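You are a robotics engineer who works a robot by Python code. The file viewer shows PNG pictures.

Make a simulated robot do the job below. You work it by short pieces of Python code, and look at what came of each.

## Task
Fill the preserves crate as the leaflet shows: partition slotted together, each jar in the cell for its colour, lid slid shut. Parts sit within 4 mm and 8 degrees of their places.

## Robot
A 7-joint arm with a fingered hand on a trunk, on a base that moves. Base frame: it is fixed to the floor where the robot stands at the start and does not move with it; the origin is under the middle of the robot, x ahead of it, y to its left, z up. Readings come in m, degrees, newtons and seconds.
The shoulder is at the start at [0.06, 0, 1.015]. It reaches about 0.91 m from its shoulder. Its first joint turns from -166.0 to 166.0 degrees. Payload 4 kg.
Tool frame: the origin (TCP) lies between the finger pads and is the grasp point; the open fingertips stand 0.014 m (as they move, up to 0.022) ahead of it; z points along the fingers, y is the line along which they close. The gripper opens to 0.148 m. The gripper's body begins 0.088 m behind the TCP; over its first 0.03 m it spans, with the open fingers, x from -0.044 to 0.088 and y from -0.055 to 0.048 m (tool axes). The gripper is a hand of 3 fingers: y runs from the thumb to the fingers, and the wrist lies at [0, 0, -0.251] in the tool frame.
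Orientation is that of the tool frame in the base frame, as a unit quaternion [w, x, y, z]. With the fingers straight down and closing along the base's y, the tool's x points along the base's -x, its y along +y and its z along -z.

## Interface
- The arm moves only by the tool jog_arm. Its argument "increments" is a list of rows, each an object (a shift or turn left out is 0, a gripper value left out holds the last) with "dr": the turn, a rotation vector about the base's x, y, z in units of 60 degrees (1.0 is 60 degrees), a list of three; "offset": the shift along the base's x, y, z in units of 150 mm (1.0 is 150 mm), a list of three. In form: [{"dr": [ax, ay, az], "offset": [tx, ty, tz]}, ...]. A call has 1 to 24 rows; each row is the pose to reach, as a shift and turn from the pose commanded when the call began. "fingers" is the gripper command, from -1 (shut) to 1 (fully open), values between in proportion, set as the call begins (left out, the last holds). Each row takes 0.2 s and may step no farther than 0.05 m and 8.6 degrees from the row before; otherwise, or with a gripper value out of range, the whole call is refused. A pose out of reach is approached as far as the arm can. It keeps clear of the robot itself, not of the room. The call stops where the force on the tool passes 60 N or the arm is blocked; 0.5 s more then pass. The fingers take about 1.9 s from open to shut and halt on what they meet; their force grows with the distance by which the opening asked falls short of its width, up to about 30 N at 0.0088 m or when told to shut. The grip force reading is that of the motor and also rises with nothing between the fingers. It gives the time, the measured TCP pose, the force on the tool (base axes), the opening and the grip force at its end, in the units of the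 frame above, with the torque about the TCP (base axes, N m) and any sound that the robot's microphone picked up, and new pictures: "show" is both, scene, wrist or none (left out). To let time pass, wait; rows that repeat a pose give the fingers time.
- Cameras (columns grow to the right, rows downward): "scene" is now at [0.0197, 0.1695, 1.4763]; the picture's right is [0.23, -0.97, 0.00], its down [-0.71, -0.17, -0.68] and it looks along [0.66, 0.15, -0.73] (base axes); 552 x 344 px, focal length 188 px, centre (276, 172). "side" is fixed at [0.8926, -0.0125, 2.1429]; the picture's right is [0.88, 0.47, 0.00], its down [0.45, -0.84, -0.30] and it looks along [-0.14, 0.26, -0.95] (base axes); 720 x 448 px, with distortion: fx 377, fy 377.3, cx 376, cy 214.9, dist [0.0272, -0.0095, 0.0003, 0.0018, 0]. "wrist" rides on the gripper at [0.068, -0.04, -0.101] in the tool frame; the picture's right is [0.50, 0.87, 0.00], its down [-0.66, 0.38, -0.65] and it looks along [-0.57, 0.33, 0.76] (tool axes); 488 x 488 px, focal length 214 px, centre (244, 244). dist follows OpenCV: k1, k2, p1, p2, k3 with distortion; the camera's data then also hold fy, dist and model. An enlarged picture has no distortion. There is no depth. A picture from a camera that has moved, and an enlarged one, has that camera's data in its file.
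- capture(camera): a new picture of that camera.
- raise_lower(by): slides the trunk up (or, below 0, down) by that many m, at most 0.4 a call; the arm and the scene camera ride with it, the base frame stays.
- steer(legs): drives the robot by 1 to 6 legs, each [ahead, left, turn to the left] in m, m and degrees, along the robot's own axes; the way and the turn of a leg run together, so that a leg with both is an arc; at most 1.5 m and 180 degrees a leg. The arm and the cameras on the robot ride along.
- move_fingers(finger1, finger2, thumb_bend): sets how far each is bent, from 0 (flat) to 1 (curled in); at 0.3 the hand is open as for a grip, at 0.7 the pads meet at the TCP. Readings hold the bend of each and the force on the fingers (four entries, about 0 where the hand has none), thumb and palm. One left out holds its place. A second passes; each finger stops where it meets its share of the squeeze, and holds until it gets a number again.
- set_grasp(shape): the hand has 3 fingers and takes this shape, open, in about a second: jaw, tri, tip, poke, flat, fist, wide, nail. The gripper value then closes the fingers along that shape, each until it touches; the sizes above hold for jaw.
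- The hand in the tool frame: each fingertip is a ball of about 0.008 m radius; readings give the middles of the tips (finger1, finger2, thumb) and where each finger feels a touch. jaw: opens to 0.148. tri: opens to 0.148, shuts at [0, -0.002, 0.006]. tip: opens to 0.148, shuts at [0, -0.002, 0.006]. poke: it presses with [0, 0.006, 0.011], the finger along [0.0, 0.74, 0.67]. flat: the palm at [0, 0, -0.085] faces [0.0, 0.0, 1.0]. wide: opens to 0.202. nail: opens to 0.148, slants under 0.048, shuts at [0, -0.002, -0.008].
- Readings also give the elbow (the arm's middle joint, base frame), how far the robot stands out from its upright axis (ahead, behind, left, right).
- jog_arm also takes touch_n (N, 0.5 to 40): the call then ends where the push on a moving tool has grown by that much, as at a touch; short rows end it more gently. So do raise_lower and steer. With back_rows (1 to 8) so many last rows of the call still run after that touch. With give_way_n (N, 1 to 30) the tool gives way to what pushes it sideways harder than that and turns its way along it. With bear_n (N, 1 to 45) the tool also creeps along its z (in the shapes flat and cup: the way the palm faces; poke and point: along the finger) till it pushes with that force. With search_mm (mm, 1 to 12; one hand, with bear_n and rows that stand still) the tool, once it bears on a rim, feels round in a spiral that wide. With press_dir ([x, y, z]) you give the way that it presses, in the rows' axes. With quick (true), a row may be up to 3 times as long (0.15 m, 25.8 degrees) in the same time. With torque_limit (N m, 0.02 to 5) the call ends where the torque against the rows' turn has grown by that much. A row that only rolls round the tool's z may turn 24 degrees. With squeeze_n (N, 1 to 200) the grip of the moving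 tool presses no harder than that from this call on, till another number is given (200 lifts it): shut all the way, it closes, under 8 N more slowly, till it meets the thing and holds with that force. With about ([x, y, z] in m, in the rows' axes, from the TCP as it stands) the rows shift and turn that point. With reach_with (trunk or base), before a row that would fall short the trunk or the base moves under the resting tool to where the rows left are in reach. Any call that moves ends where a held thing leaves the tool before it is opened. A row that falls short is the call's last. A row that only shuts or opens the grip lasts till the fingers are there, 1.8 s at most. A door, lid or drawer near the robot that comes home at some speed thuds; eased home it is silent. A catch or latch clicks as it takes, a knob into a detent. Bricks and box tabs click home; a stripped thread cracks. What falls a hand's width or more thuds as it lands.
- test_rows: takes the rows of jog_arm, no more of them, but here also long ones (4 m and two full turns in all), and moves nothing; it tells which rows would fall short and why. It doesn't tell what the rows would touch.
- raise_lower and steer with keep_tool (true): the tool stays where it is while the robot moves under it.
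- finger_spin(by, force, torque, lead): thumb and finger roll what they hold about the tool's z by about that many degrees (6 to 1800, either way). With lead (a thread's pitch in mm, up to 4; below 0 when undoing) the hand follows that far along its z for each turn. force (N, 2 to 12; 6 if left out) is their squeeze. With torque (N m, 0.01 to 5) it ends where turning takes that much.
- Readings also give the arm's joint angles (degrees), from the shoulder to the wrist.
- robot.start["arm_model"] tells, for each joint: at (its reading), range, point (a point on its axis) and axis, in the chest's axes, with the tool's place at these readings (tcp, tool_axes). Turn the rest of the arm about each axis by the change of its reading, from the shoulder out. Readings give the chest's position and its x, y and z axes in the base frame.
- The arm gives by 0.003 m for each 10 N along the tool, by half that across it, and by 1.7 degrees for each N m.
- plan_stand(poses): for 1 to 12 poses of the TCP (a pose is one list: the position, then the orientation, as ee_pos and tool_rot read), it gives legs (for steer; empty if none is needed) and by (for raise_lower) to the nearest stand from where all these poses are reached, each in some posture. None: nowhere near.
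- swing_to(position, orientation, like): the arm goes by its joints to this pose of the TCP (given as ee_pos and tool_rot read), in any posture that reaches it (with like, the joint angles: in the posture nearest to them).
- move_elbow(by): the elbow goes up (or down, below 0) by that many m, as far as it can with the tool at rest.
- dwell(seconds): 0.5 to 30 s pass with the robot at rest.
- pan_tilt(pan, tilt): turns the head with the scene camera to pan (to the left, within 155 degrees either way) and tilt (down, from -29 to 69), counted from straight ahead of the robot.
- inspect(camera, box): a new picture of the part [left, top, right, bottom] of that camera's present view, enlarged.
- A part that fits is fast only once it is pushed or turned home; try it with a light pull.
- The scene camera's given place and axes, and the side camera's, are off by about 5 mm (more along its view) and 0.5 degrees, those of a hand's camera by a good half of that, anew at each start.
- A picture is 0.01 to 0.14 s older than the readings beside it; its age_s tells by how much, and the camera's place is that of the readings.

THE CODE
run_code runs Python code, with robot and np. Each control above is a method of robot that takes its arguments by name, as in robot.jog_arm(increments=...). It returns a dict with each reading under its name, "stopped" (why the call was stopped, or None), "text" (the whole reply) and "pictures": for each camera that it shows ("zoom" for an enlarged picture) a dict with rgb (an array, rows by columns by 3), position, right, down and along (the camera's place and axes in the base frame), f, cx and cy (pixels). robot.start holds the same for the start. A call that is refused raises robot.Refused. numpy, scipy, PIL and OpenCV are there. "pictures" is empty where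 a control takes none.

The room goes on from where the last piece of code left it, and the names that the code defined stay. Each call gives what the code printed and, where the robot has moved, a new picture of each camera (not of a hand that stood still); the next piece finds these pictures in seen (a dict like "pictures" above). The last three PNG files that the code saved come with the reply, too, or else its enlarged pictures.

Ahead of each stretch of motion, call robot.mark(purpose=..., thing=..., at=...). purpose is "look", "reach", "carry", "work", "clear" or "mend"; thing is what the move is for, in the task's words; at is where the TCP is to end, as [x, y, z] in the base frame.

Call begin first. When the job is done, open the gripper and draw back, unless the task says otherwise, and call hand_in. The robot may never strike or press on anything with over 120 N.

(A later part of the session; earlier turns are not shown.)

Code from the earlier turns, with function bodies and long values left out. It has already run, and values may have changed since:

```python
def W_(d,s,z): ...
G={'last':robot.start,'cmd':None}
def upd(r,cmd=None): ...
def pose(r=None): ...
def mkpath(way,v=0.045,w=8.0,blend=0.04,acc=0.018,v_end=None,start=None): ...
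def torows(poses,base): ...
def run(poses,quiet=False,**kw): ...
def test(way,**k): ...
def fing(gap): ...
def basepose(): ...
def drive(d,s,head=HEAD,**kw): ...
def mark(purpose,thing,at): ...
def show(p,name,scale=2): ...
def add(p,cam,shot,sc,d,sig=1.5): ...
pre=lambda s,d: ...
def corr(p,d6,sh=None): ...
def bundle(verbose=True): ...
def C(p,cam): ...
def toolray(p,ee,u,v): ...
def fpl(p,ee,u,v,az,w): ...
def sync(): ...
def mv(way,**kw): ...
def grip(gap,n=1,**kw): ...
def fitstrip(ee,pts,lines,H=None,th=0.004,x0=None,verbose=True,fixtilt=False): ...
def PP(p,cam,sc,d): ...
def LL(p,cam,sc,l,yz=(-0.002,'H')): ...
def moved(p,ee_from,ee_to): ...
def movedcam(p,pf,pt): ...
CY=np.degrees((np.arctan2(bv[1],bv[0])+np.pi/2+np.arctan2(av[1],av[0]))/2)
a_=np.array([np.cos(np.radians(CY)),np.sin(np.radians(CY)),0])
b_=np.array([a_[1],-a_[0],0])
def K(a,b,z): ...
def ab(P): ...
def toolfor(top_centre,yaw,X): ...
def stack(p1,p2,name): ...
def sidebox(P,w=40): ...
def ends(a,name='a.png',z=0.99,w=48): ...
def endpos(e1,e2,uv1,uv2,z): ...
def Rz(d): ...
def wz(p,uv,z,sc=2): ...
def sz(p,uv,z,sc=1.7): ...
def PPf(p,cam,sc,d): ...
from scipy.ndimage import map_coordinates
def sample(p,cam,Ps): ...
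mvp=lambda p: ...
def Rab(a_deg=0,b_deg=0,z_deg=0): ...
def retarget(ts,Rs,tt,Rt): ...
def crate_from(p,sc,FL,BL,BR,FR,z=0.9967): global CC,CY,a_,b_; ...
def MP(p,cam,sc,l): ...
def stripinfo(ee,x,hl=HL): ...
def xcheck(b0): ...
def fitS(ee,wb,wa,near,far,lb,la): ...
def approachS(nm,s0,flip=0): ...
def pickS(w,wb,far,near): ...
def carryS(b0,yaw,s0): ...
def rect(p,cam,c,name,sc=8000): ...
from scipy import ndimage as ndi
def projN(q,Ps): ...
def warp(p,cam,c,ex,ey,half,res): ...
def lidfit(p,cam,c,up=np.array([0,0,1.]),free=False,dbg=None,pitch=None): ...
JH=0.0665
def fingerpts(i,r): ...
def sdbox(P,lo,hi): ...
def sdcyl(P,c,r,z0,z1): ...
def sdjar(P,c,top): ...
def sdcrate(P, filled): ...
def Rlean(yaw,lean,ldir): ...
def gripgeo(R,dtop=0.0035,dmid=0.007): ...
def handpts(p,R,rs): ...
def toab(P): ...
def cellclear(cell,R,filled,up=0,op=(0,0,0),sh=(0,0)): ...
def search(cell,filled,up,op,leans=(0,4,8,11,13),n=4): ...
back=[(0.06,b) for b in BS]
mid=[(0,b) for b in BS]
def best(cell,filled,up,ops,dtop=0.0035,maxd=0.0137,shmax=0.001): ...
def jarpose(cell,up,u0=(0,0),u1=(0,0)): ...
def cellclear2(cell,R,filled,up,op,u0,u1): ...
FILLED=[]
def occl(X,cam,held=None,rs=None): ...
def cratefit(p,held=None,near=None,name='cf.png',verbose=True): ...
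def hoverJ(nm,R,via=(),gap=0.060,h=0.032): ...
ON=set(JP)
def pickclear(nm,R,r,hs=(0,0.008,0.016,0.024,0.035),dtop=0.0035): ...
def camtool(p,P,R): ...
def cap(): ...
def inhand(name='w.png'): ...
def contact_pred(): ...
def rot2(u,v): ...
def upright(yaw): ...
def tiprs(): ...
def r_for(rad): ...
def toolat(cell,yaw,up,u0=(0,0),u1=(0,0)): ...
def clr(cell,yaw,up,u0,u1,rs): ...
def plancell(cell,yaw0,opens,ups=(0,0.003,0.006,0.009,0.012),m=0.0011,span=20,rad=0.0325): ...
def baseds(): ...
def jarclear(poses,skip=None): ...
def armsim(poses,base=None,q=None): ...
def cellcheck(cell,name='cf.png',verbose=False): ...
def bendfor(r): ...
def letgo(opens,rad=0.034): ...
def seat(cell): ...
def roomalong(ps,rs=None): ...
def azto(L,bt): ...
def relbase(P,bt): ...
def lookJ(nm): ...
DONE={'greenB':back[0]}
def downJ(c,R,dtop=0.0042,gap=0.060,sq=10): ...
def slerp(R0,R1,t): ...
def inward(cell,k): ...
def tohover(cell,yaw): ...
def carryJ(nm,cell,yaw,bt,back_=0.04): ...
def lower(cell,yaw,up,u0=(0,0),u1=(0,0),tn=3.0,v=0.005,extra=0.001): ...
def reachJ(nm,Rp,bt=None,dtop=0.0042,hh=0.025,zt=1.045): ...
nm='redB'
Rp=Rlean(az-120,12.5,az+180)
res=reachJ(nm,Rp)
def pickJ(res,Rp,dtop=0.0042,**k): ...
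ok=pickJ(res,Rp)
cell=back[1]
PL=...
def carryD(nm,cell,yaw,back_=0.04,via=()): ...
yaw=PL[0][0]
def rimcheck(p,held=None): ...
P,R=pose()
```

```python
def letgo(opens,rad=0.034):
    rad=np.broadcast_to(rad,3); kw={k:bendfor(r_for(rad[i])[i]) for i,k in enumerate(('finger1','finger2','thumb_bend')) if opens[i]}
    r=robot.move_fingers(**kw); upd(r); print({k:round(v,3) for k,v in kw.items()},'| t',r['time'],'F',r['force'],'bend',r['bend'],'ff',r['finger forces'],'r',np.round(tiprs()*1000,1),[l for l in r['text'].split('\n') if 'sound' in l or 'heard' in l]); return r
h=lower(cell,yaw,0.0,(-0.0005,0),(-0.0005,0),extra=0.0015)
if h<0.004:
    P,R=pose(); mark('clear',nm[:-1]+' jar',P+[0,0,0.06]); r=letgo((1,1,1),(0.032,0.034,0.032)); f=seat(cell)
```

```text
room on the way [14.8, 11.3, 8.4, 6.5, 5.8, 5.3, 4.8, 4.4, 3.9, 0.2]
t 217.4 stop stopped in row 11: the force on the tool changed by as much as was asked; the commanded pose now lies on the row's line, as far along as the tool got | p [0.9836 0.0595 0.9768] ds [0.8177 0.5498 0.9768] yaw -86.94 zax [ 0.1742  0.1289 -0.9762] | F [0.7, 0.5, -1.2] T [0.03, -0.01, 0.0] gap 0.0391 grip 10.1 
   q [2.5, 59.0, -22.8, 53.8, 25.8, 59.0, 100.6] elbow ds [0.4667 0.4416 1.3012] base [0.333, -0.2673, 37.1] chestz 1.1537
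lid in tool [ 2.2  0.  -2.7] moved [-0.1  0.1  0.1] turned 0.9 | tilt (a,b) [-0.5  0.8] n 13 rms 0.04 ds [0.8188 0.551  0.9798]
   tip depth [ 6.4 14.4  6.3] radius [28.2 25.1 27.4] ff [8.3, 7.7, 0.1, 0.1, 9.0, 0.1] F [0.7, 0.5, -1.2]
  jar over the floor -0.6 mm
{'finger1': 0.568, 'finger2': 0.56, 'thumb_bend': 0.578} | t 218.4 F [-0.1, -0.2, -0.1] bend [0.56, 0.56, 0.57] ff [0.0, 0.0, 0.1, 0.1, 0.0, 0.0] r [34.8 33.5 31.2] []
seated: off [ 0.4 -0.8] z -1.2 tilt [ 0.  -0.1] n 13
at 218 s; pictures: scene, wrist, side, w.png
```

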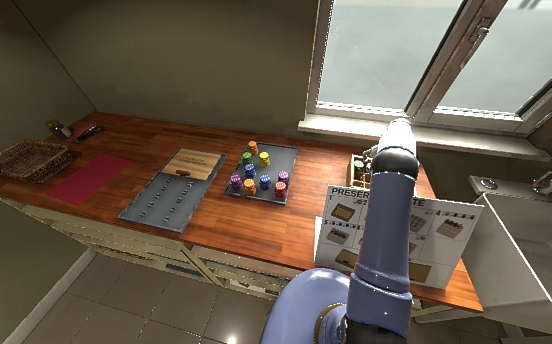

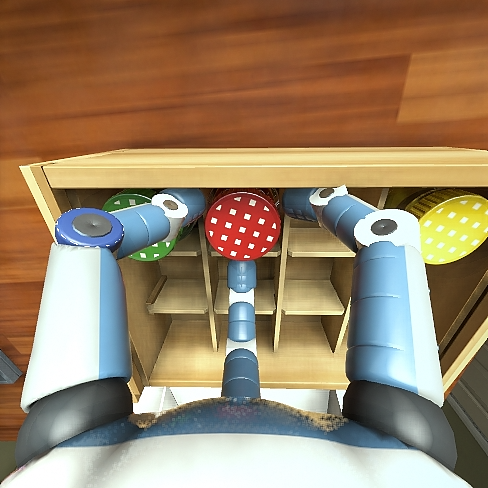

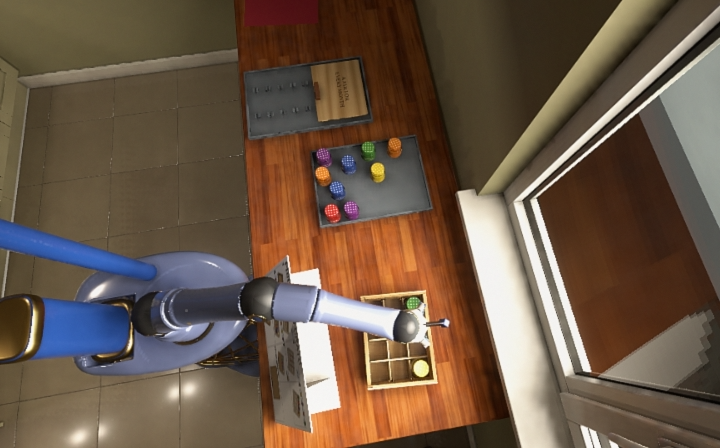

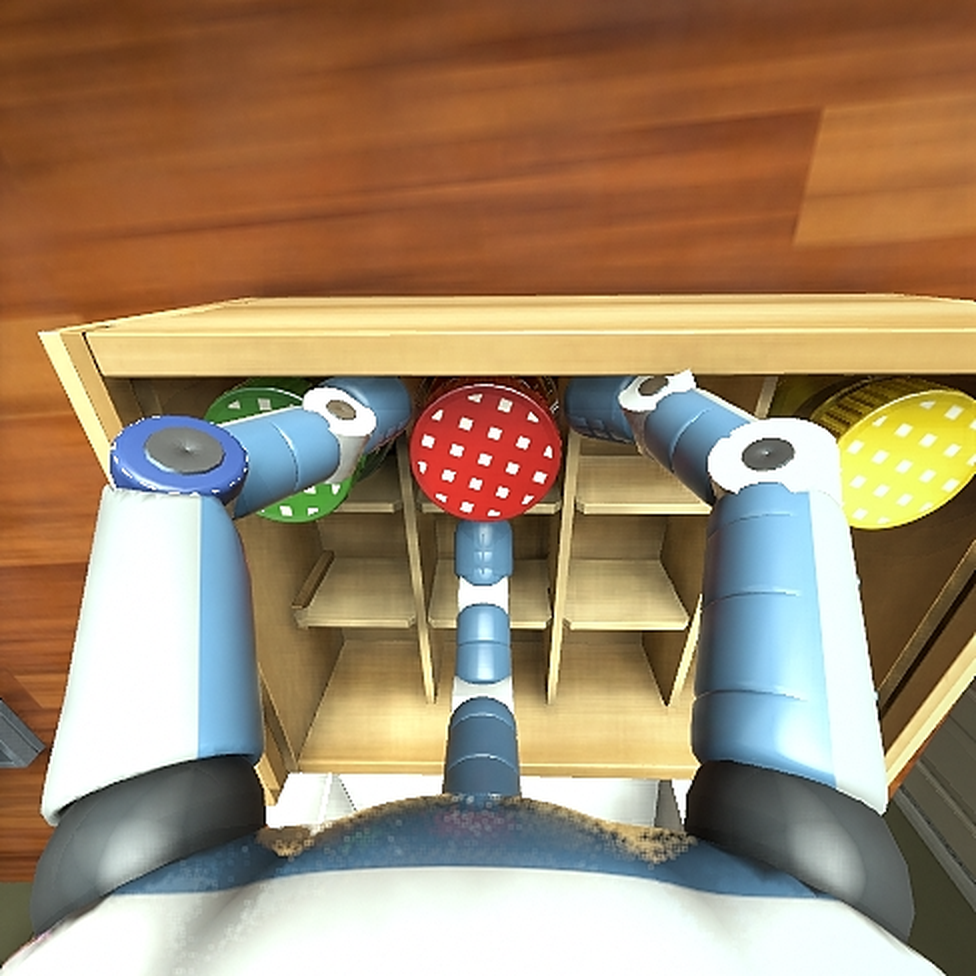

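```python
FILLED.append(cell); DONE[nm]=cell
nm='purpleB'
for y in range(-60,-15,5): print(y,pickclear(nm,Rlean(y,12.5,y-60),0.038,dtop=0.0038)[0])
y=next(y for y in range(-60,-15,5) if pickclear(nm,Rlean(y,12.5,y-60),0.038,dtop=0.0038)[0].min()>6)
Rp=Rlean(y,12.5,y-60); res=reachJ(nm,Rp,dtop=0.0038)
```

```text
-60 [64.4 -4.7 23.8]
-55 [65.6 -0.8 21.3]
-50 [66.6  3.3 19.2]
-45 [67.5  7.4 17.5]
-40 [68.3 10.8 16.2]
-35 [68.8 14.  15.5]
-30 [69.2 17.2 15.3]
-25 [69.3 20.4 15.6]
-20 [69.4 23.6 16.5]
[  1   7  19  44  55  43  37  47 184 147 112  82  62  52  40  35] | at the jar (array([67.5,  7.4, 17.5]), array([7.3, 3.2, 7.3])) [ 3.8 13.4  3.8]
arm axis to leaflet edge 0.134, stretch 0.628, err 0.0 q [-35.  36. -13.  85.  14.  48.  98.]
arm axis to leaflet edge 0.168, stretch 0.533, err 0.0 q [-34.  41. -12.  86.  16.  42.  97.]
16 every row is in reach
t 222.0 stop None | p [0.6316 0.2879 1.0319] ds [0.6766 0.1546 1.0319] yaw -44.24 zax [ 0.0599  0.2079 -0.9763] | F [0.5, 0.2, 0.6] T [-0.01, 0.05, -0.02] gap 0.0424 grip 0.1 
   q [-35.1, 36.0, -13.8, 84.8, 14.3, 48.5, 98.4] elbow ds [0.3502 0.289  1.4059] base [0.333, -0.2673, 37.1] chestz 1.1537
lid flat: shift ds mm [-1.1  1.1  0. ] n 13 rms 0.05 | free [-1.3  1.3 -0.9] up [ 0.1 -0.3] rms 0.05
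at 222 s; pictures: scene, wrist, side, w.png
```

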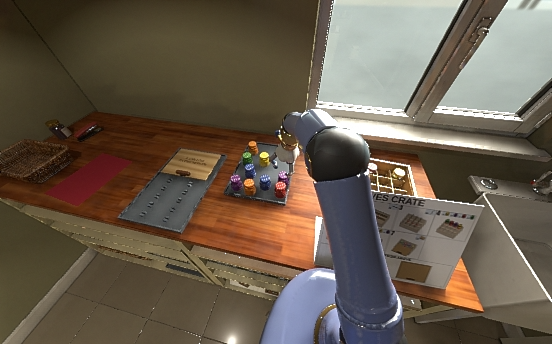

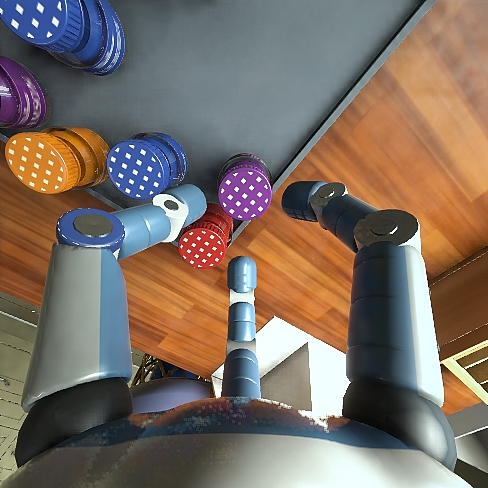

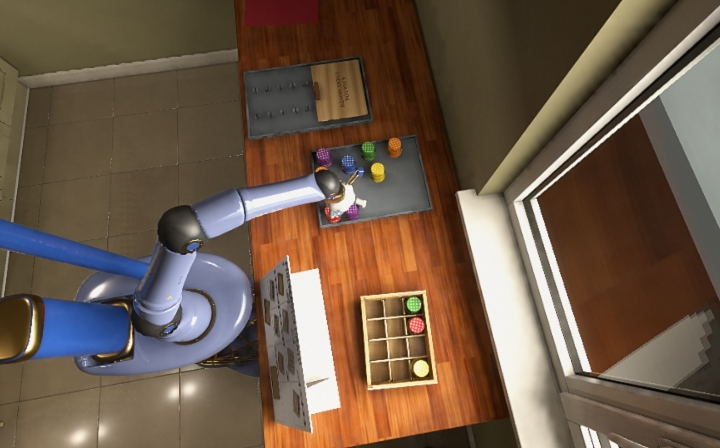

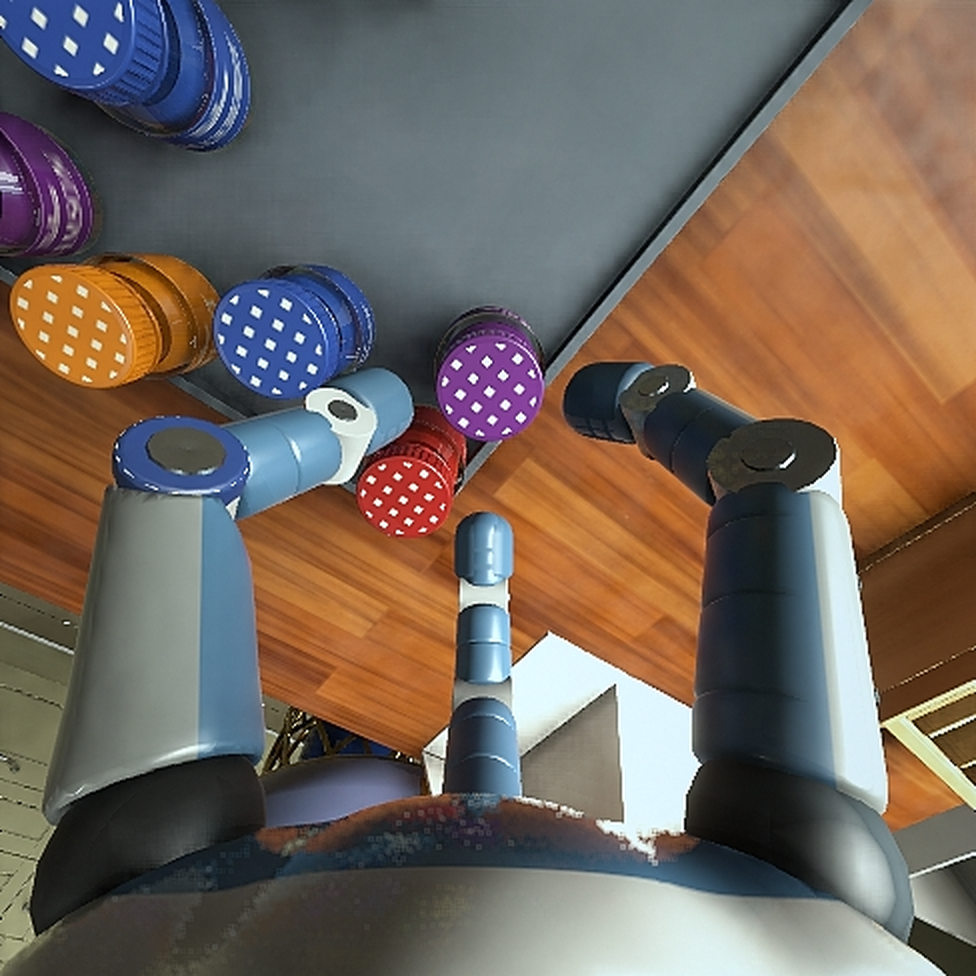

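```python
ok=pickJ(res,Rp,0.0038); cell=back[2]
if ok:
    PL=plancell(cell,CY-120,(True,True,True),ups=(0,),span=6,m=0.0005); yaw=PL[0][0]
    e=carryD(nm,cell,yaw,back_=0.0)
    if e is not None: P,R=pose(); rimcheck(G['pw'],P+R@G['jc'])
```

```text
t 224.8 stop None | p [0.6354 0.29   0.9743] ds [0.6809 0.1553 0.9743] yaw -44.45 zax [ 0.0499  0.212  -0.976 ] | F [0.0, 0.2, -0.2] T [0.0, -0.02, -0.02] gap 0.0597 grip 0.1 
   q [-33.4, 41.2, -11.9, 86.5, 16.6, 41.7, 95.9] elbow ds [0.3722 0.283  1.3846] base [0.333, -0.2673, 37.1] chestz 1.1537
lid in tool [ 0.8 -2.  -1.1] moved [-0.5 -1.2 -0.3] turned 0.6 | tilt (a,b) [ 0.3 -0.3] n 13 rms 0.04 ds [0.6813 0.1534 0.9758]
   tip depth [ 3.2 15.9  3.5] radius [39.  36.6 36.4] ff [0.1, 0.1, 0.0, 0.0, 0.0, 0.1] F [0.0, 0.2, -0.2]
   at contact: r [28.1 29.7 30.3] depth [ 4.3 14.   3.7]
t 226.3 stop None | p [0.6359 0.2896 0.9744] ds [0.6811 0.1559 0.9744] yaw -44.29 zax [ 0.0507  0.2147 -0.9754] | F [-0.3, 0.3, -0.3] T [0.01, -0.02, -0.02] gap 0.0395 grip 7.0 
   q [-33.3, 41.2, -11.9, 86.5, 16.6, 41.7, 95.8] elbow ds [0.3722 0.283  1.3846] base [0.333, -0.2673, 37.1] chestz 1.1537
   tips [[0.0233, 0.0142, 0.0057], [-0.0235, 0.0143, 0.005], [0.0002, -0.0285, 0.0056]] ff [8.0, 6.9, 0.1, 0.0, 8.6, 0.1]
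lid in tool [ 0.4 -1.4 -1.5] moved [-0.4  0.6 -0.4] turned 0.3 | tilt (a,b) [0.1 0.1] n 13 rms 0.04 ds [0.681  0.1547 0.9761]
   tip depth [ 4.5 12.7  3.9] radius [28.2 26.5 27.8] ff [8.0, 6.9, 0.1, 0.0, 8.6, 0.1] F [-0.3, 0.3, -0.3]
up 0 yaw -86.6 u0 [-0.2 -0. ] u1 [-0.1  0. ] clear [1.6 1.6 1.6]
[ 11.  11.  11.  23.  48.  65.  92. 125. 161. 198. 236. 275. 313. 350.
 384. 413. 439. 448. 448. 448. 448. 448. 448.]
arm axis to leaflet edge 0.134, stretch 0.644, err 0.0 q [  9.  59. -24.  43.  26.  68.  97.]
jar to crate [99. 99. 99. 99. 99. 99. 99. 99. 99. 99. 39. 32. 33. 43. 51. 45. 41. 27.
 10.  6.  5.  4.  3.]
23 every row is in reach
t 231.3 stop None | p [1.0186 0.0079 1.027 ] ds [0.8142 0.612  1.027 ] yaw -86.20 zax [ 0.1757  0.1183 -0.9773] | F [0.0, 0.1, -2.0] T [0.02, 0.01, 0.01] gap 0.0387 grip 9.9 
   q [9.4, 59.7, -23.6, 43.2, 25.6, 68.7, 96.9] elbow ds [0.464  0.4801 1.2942] base [0.333, -0.2673, 37.1] chestz 1.1537
lid in tool [ 0.1 -0.9 -1.2] moved [-0.4  0.4  0.3] turned 1.6 | tilt (a,b) [-1.1 -0.3] n 13 rms 0.05 ds [0.8145 0.6113 1.0283]
   tip depth [ 4.3 11.9  3.9] radius [27.  25.3 28.1] ff [10.0, 8.0, 0.1, 0.0, 9.3, 0.0] F [0.0, 0.1, -2.0]
  crate seen at the cell: shift mm [-0.5 -0.7] turn -0.19 dz -0.6 n 7
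  jar bottom off cell centre (a,b) mm [0.  1.4] height over partition 6.5
   back 0.0882 at -0.06 off 0.5 mm str 16 n 30
   back 0.0882 at 0.06 off 0.2 mm str 15 n 23
   left -0.1278 at 0.05 off 1.8 mm str 11 n 20
   right 0.1278 at 0.07 off -0.6 mm str 10 n 6
at 231 s; pictures: scene, wrist, side, w.png, cf.png
```

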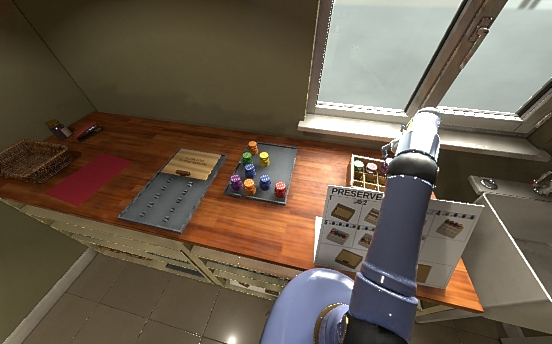

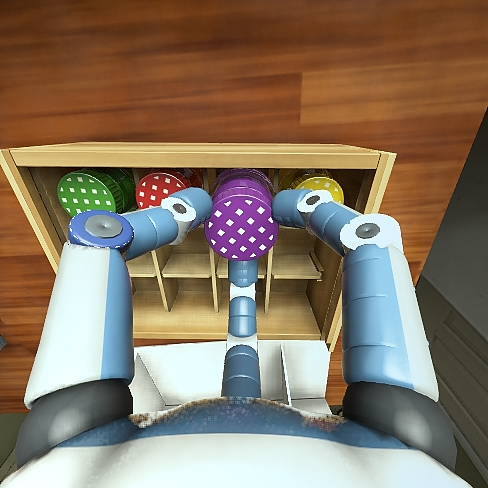

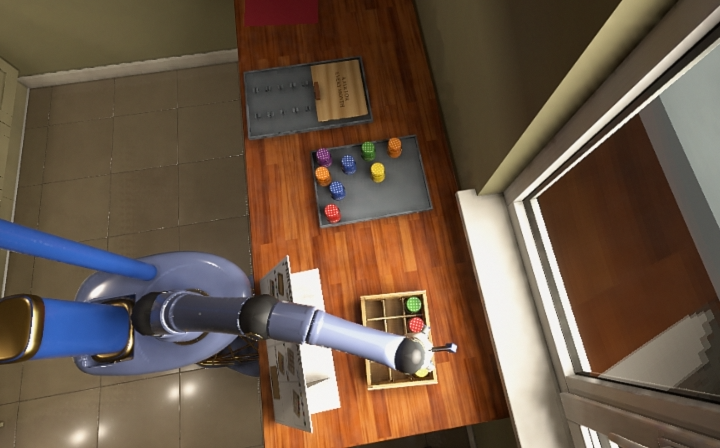

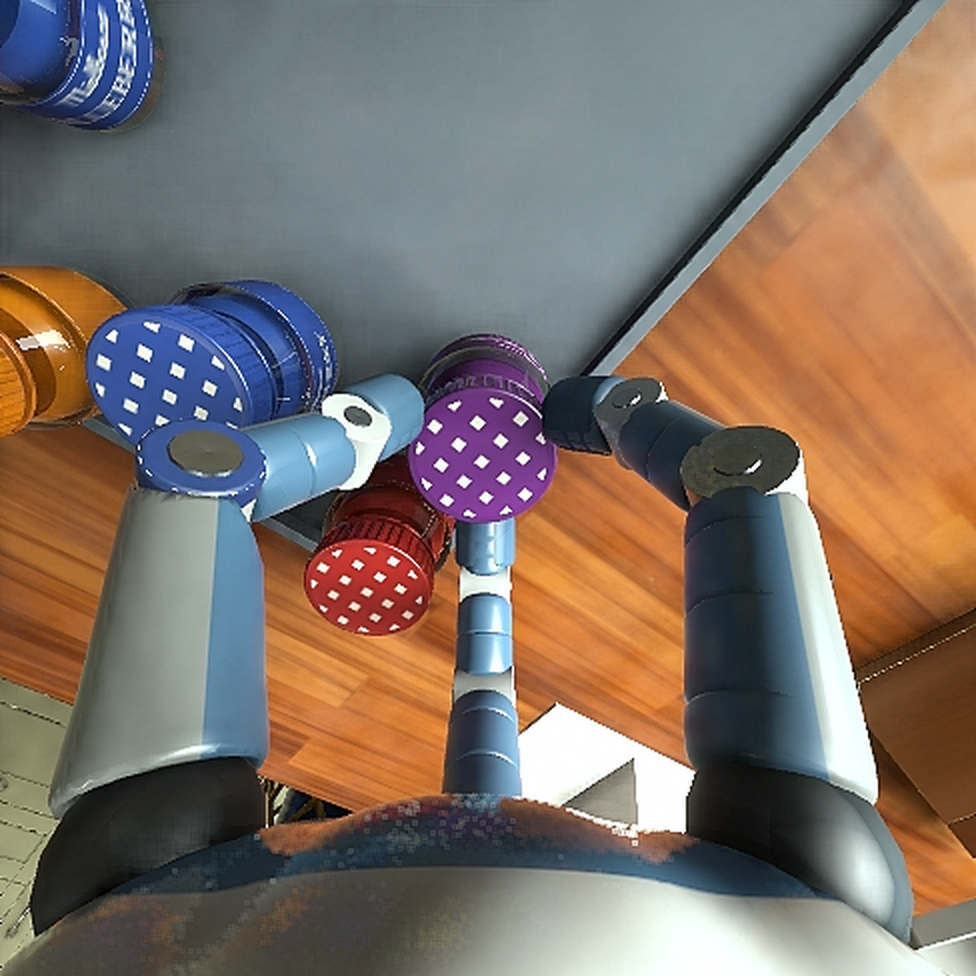

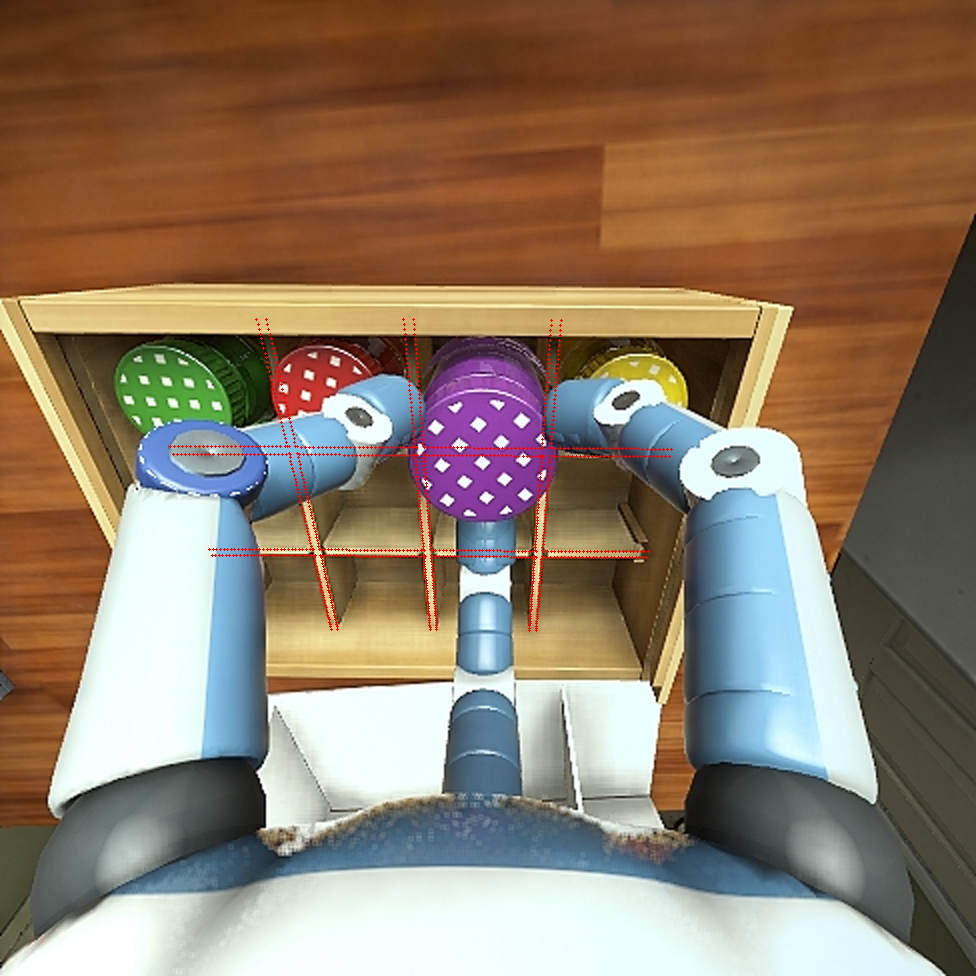

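```python
h=lower(cell,yaw,0.0,(0,0),(0,0),extra=0.001)
if h<0.004:
    P,R=pose(); mark('clear',nm[:-1]+' jar',P+[0,0,0.06]); r=letgo((1,1,1),(0.0315,0.0335,0.032)); f=seat(cell)
```

```text
room on the way [16.1, 12.4, 9.2, 6.7, 5.3, 4.7, 4.0, 3.3, 2.6, 1.9]
t 233.7 stop None | p [1.0173 0.0102 0.9796] ds [0.8145 0.6094 0.9796] yaw -86.26 zax [ 0.1579  0.1179 -0.9804] | F [1.2, -0.6, -0.7] T [-0.05, -0.04, -0.01] gap 0.0386 grip 9.9 
   q [9.6, 63.5, -22.6, 44.1, 26.2, 65.1, 96.4] elbow ds [0.4706 0.4813 1.2746] base [0.333, -0.2673, 37.1] chestz 1.1538
lid in tool [ 0.3 -0.7 -1.3] moved [ 0.2  0.2 -0.1] turned 0.2 | tilt (a,b) [-0.   0.3] n 13 rms 0.05 ds [0.8149 0.609  0.981 ]
   tip depth [ 4.9 12.6  4.1] radius [27.7 25.9 27. ] ff [10.8, 8.4, 0.1, 0.0, 9.6, 0.1] F [1.2, -0.6, -0.7]
  jar over the floor 0.8 mm
{'finger1': 0.58, 'finger2': 0.558, 'thumb_bend': 0.574} | t 234.8 F [-1.1, 0.0, 0.1] bend [0.57, 0.56, 0.57] ff [1.0, 0.0, 0.0, 0.1, 0.0, 0.1] r [32.1 35.  31.9] []
seated: off [-0.8 -1.4] z 0.6 tilt [0.3 0.1] n 13
at 235 s; pictures: scene, wrist, side, w.png
```

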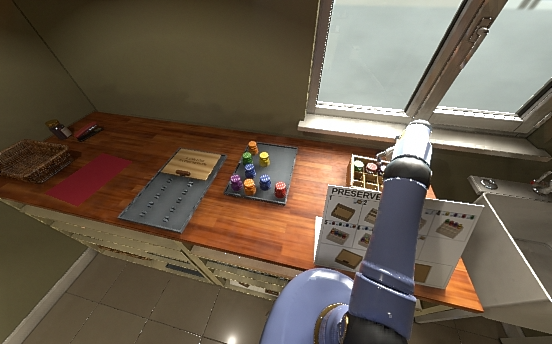

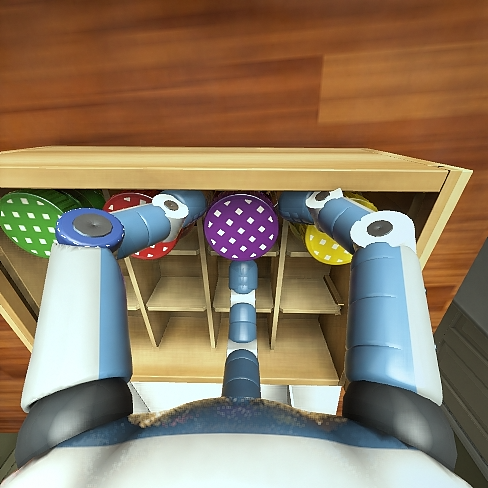

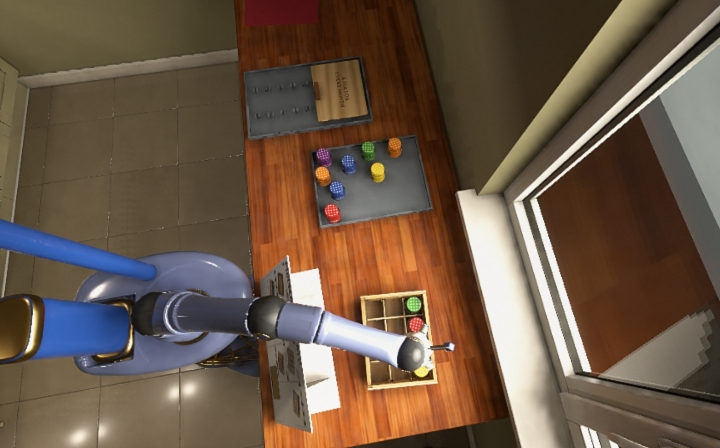

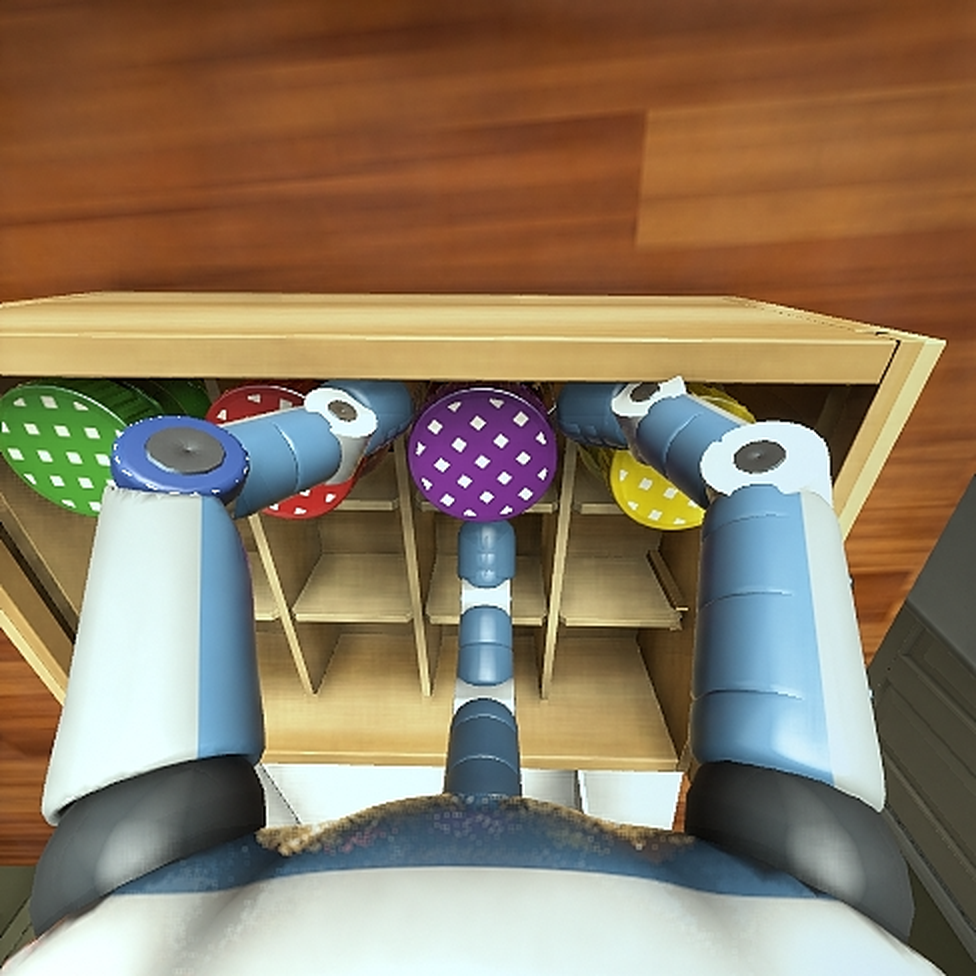

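```python
FILLED.append(cell); DONE[nm]=cell
nm='redA'
for y in range(-75,-20,10): print(y,pickclear(nm,Rlean(y,12.5,y+180),0.038,dtop=0.004)[0])
y=min((y for y in range(-90,-15,5) if pickclear(nm,Rlean(y,12.5,y+180),0.038,dtop=0.004)[0].min()>6),key=lambda y:abs(y+60)); print(y)
Rp=Rlean(y,12.5,y+180); res=reachJ(nm,Rp,dtop=0.004)
```

```text
-75 [74.3 71.5  0.2]
-65 [69.8 75.8  0.9]
-55 [64.7 79.4  4.9]
-45 [59.1 82.3 11.3]
-35 [53.2 84.5 19.3]
-25 [46.8 86.  27.8]
-50
[  0   7  21  45  57  63  46  42  41  56 173 137 102  71  51  42  35  34] | at the jar (array([61.9, 80.9,  7.9]), array([7.2, 7.2, 3.2])) [ 4.   4.  13.6]
arm axis to leaflet edge 0.114, stretch 0.644, err 0.0 q [-48.  43. -21.  74.   4.  71. 118.]
arm axis to leaflet edge 0.218, stretch 0.558, err 0.0 q [-48.  47. -21.  78.   4.  64. 118.]
18 every row is in reach
t 238.8 stop None | p [0.5784 0.2606 1.0285] ds [0.6178 0.144  1.0285] yaw -50.00 zax [ 0.1417 -0.1684 -0.9755] | F [0.5, -0.2, 0.1] T [0.05, 0.02, 0.01] gap 0.0397 grip 0.0 
   q [-48.5, 43.3, -21.4, 74.0, 3.7, 71.0, 117.5] elbow ds [0.3418 0.2335 1.3766] base [0.333, -0.2673, 37.1] chestz 1.1537
lid flat: shift ds mm [-1.3 -0.4  0. ] n 13 rms 0.04 | free [-2.   0.4 -1.7] up [-0.1  0. ] rms 0.04
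at 239 s; pictures: scene, wrist, side, w.png
```

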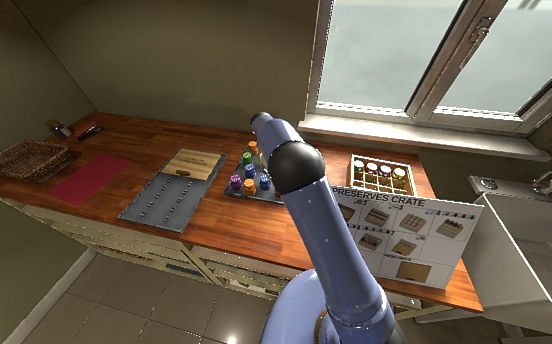

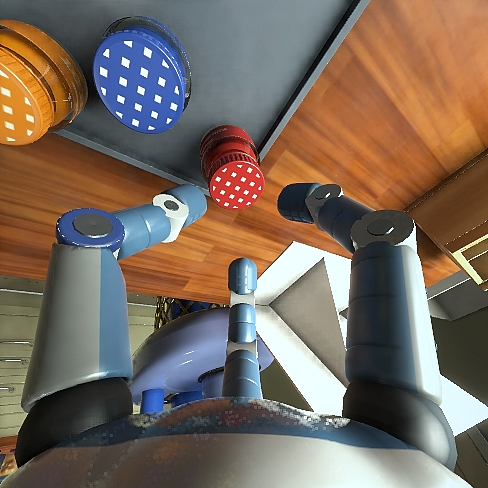

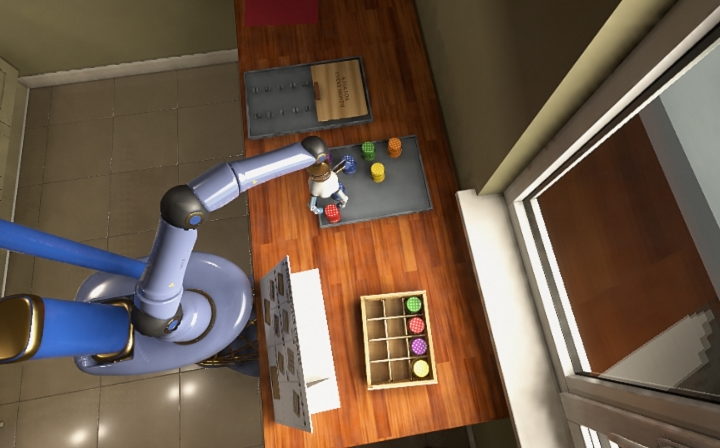

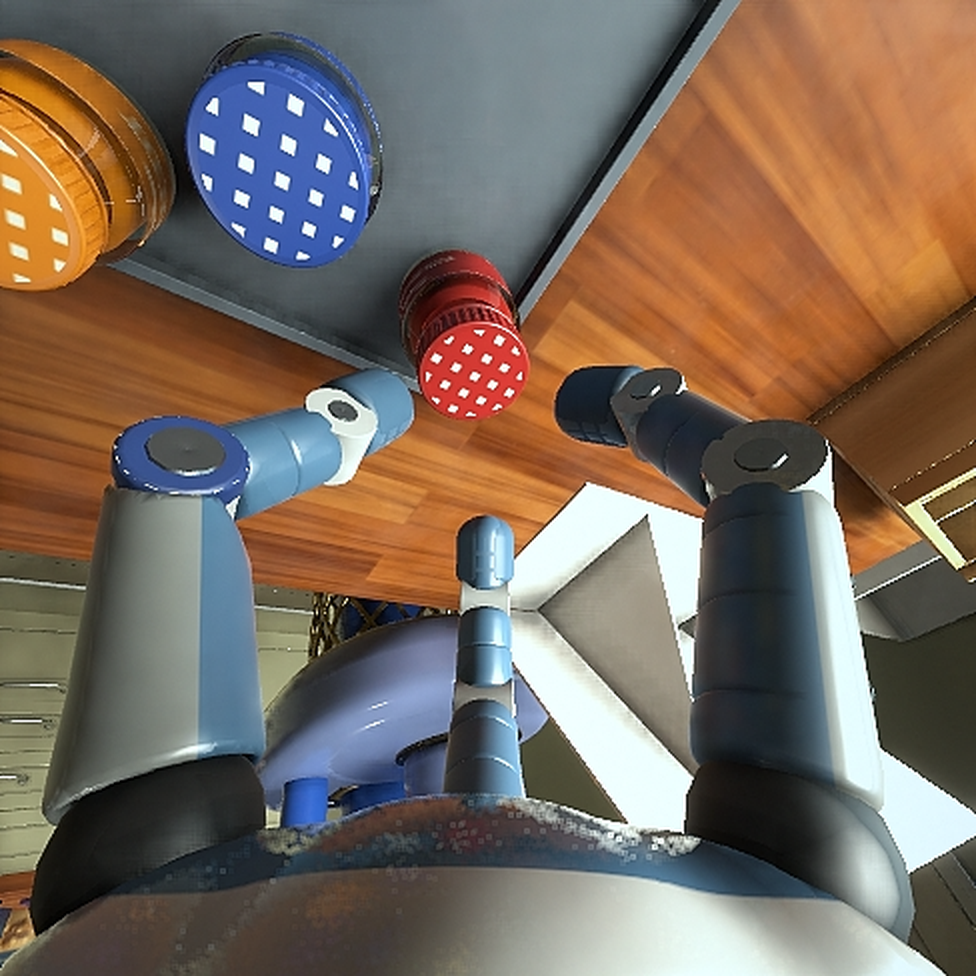

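```python
ok=pickJ(res,Rp,0.004); cell=mid[3]
if ok:
    PL=plancell(cell,CY-90,(True,True,True),ups=(0,),span=6,m=0.0005,rad=0.032); yaw=PL[0][0]
    e=carryD(nm,cell,yaw,back_=0.0,via=[W_(0.70,0.33,1.10)])
    if e is not None: P,R=pose(); rimcheck(G['pw'],P+R@G['jc'])
```

```text
t 241.6 stop None | p [0.5811 0.2549 0.9729] ds [0.6165 0.1502 0.9729] yaw -49.99 zax [ 0.1392 -0.1673 -0.976 ] | F [0.2, -0.5, -0.2] T [0.0, 0.0, 0.01] gap 0.0599 grip 0.0 
   q [-48.0, 46.8, -20.8, 78.3, 4.6, 63.3, 117.4] elbow ds [0.352  0.2238 1.3595] base [0.333, -0.2673, 37.1] chestz 1.1537
lid in tool [ 0.1  2.6 -2. ] moved [ 0.1  1.  -1. ] turned 0.2 | tilt (a,b) [-0.  -0.2] n 13 rms 0.04 ds [0.6167 0.1523 0.9754]
   tip depth [ 4.2  4.1 16.5] radius [37.4 36.5 37.6] ff [0.0, 0.1, 0.0, 0.0, 0.1, 0.0] F [0.2, -0.5, -0.2]
   at contact: r [29.7 29.5 28.8] depth [ 5.2  5.2 14.5]
t 243.5 stop None | p [0.5811 0.2549 0.9731] ds [0.6165 0.1502 0.9731] yaw -49.88 zax [ 0.1393 -0.1671 -0.9761] | F [-0.3, -0.5, -0.1] T [0.02, 0.01, 0.0] gap 0.0406 grip 10.1 
   q [-47.9, 46.7, -20.8, 78.3, 4.6, 63.3, 117.4] elbow ds [0.352  0.2238 1.3595] base [0.333, -0.2673, 37.1] chestz 1.1537
   tips [[0.024, 0.0147, 0.0044], [-0.0235, 0.0125, 0.0059], [0.0008, -0.0271, 0.005]] ff [8.8, 8.6, 0.0, 0.0, 7.6, 0.0]
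lid in tool [-0.2  2.  -2.4] moved [-0.3 -0.6 -0.4] turned 0.6 | tilt (a,b) [ 0.1 -0.9] n 13 rms 0.04 ds [0.6163 0.1516 0.9759]
   tip depth [ 4.   6.  13.2] radius [27.9 26.2 27. ] ff [8.8, 8.6, 0.0, 0.0, 7.6, 0.0] F [-0.3, -0.5, -0.1]
up 0 yaw -57.1 u0 [ 0.  -0.4] u1 [-0.  -0.3] clear [1.5 1.5 1.5]
[ 31.  32.  32.  41.  65.  95. 129. 166. 204. 243. 282. 322. 362. 401.
 439. 474. 504. 531. 543. 546. 547. 548. 549. 549.]
arm axis to leaflet edge 0.137, stretch 0.649, err 0.0 q [  9.  59. -24.  45.  10.  75.  70.]
jar to crate [99. 99. 99. 99. 99. 99. 99. 99. 99. 99. 47. 39. 38. 48. 63. 62. 57. 45.
 28. 10.  6.  4.  3.  3.]
24 every row is in reach
t 248.8 stop None | p [ 1.0015 -0.0706  1.0283] ds [0.7529 0.664  1.0283] yaw -56.96 zax [ 0.1102 -0.1686 -0.9795] | F [-0.1, -0.6, -1.6] T [-0.01, 0.01, 0.01] gap 0.0407 grip 9.9 
   q [9.7, 59.2, -24.0, 43.8, 9.8, 75.7, 70.2] elbow ds [0.4598 0.4792 1.2972] base [0.333, -0.2673, 37.1] chestz 1.1537
lid in tool [ 0.3  2.  -2.3] moved [ 0.6 -0.   0.1] turned 0.9 | tilt (a,b) [ 0.6 -0.7] n 13 rms 0.05 ds [0.7532 0.6655 1.0309]
   tip depth [ 5.7  5.1 12.7] radius [28.5 26.1 27.2] ff [9.1, 8.5, 0.0, 0.0, 7.5, 0.0] F [-0.1, -0.6, -1.6]
  crate seen at the cell: shift mm [-2.2 -0.5] turn -0.13 dz -1.0 n 9
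  jar bottom off cell centre (a,b) mm [2.6 0.4] height over partition 9.5
   back 0.0977 at 0.09 off -2.2 mm str 13 n 9
   right 0.1278 at 0.06 off 0.2 mm str 11 n 17
at 249 s; pictures: scene, wrist, side, w.png, cf.png
```

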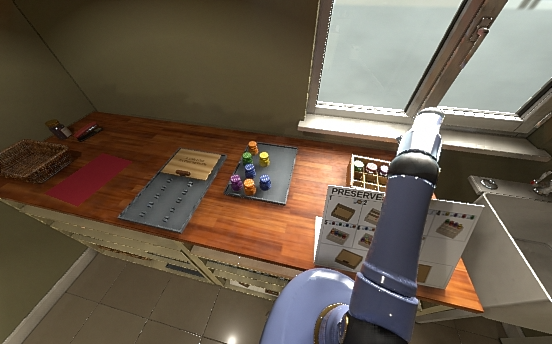

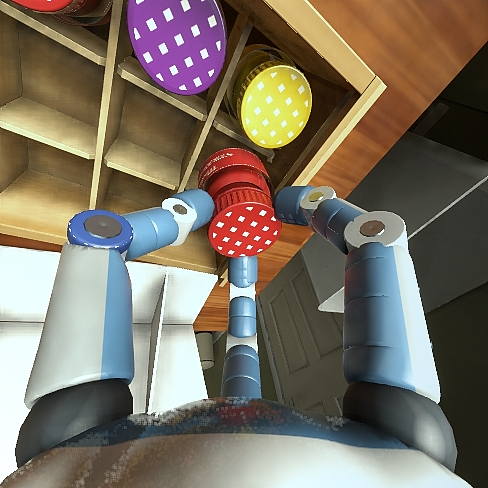

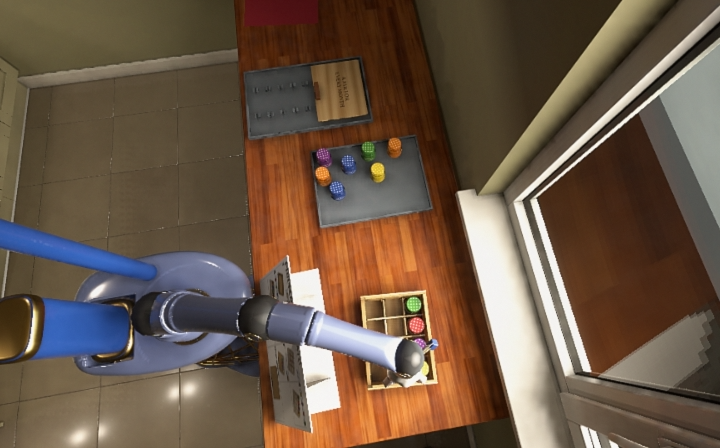

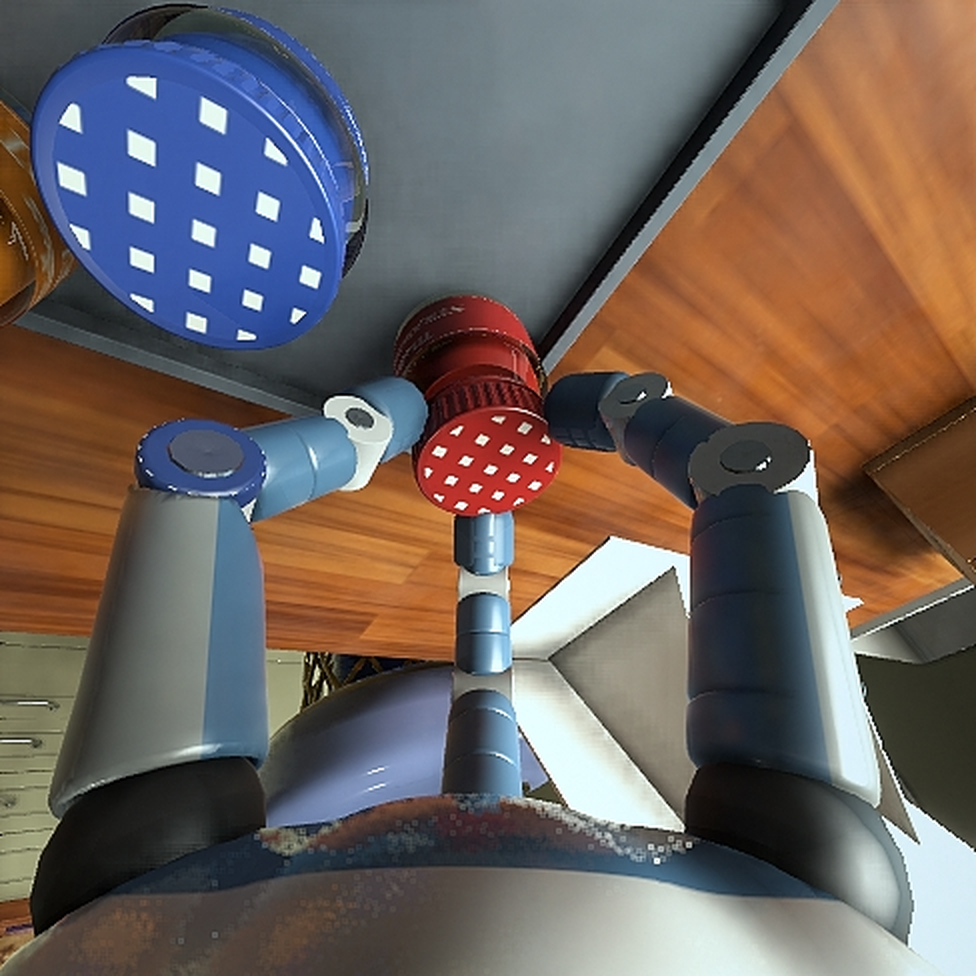

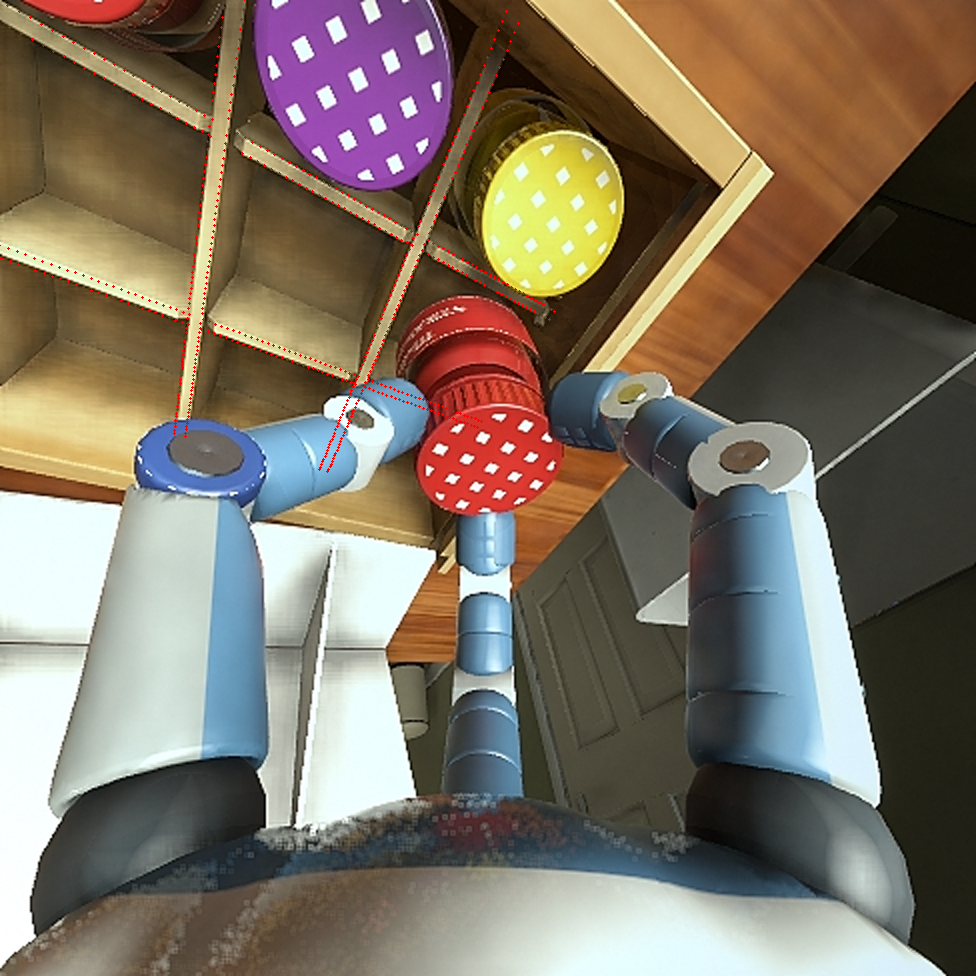

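```python
h=lower(cell,yaw,0.0,(0,-0.0003),(0,-0.0003),extra=0.001)
if h<0.004:
    P,R=pose(); mark('clear',nm[:-1]+' jar',P+[0,0,0.06]); r=letgo((1,1,1),(0.0315,0.0315,0.0335)); f=seat(cell)
```

```text
room on the way [15.3, 11.7, 8.7, 6.5, 5.5, 4.9, 4.3, 3.6, 2.9, 1.9]
t 251.4 stop None | p [ 0.9983 -0.0735  0.978 ] ds [0.7486 0.6644 0.978 ] yaw -57.38 zax [ 0.1116 -0.154  -0.9817] | F [-0.2, -0.1, -0.1] T [0.01, 0.0, -0.01] gap 0.0408 grip 9.9 
   q [9.1, 60.2, -23.3, 51.4, 10.6, 67.1, 70.1] elbow ds [0.4643 0.4744 1.2927] base [0.333, -0.2673, 37.1] chestz 1.1537
lid in tool [ 0.2  2.2 -2.5] moved [-0.1  0.2 -0.2] turned 0.1 | tilt (a,b) [-0.1 -0.1] n 13 rms 0.05 ds [0.7487 0.6661 0.9809]
   tip depth [ 5.9  5.9 12.9] radius [27.3 27.1 27.4] ff [9.9, 8.4, 0.0, 0.0, 7.4, 0.1] F [-0.2, -0.1, -0.1]
  jar over the floor 1.0 mm
{'finger1': 0.574, 'finger2': 0.575, 'thumb_bend': 0.566} | t 252.7 F [0.6, 0.0, -0.1] bend [0.57, 0.58, 0.55] ff [0.9, 0.0, 0.0, 0.0, 0.0, 0.0] r [31.2 31.2 33.1] []
seated: off [-1.1  0.7] z 0.8 tilt [ 0.1 -0.2] n 13
at 253 s; pictures: scene, wrist, side, w.png
```

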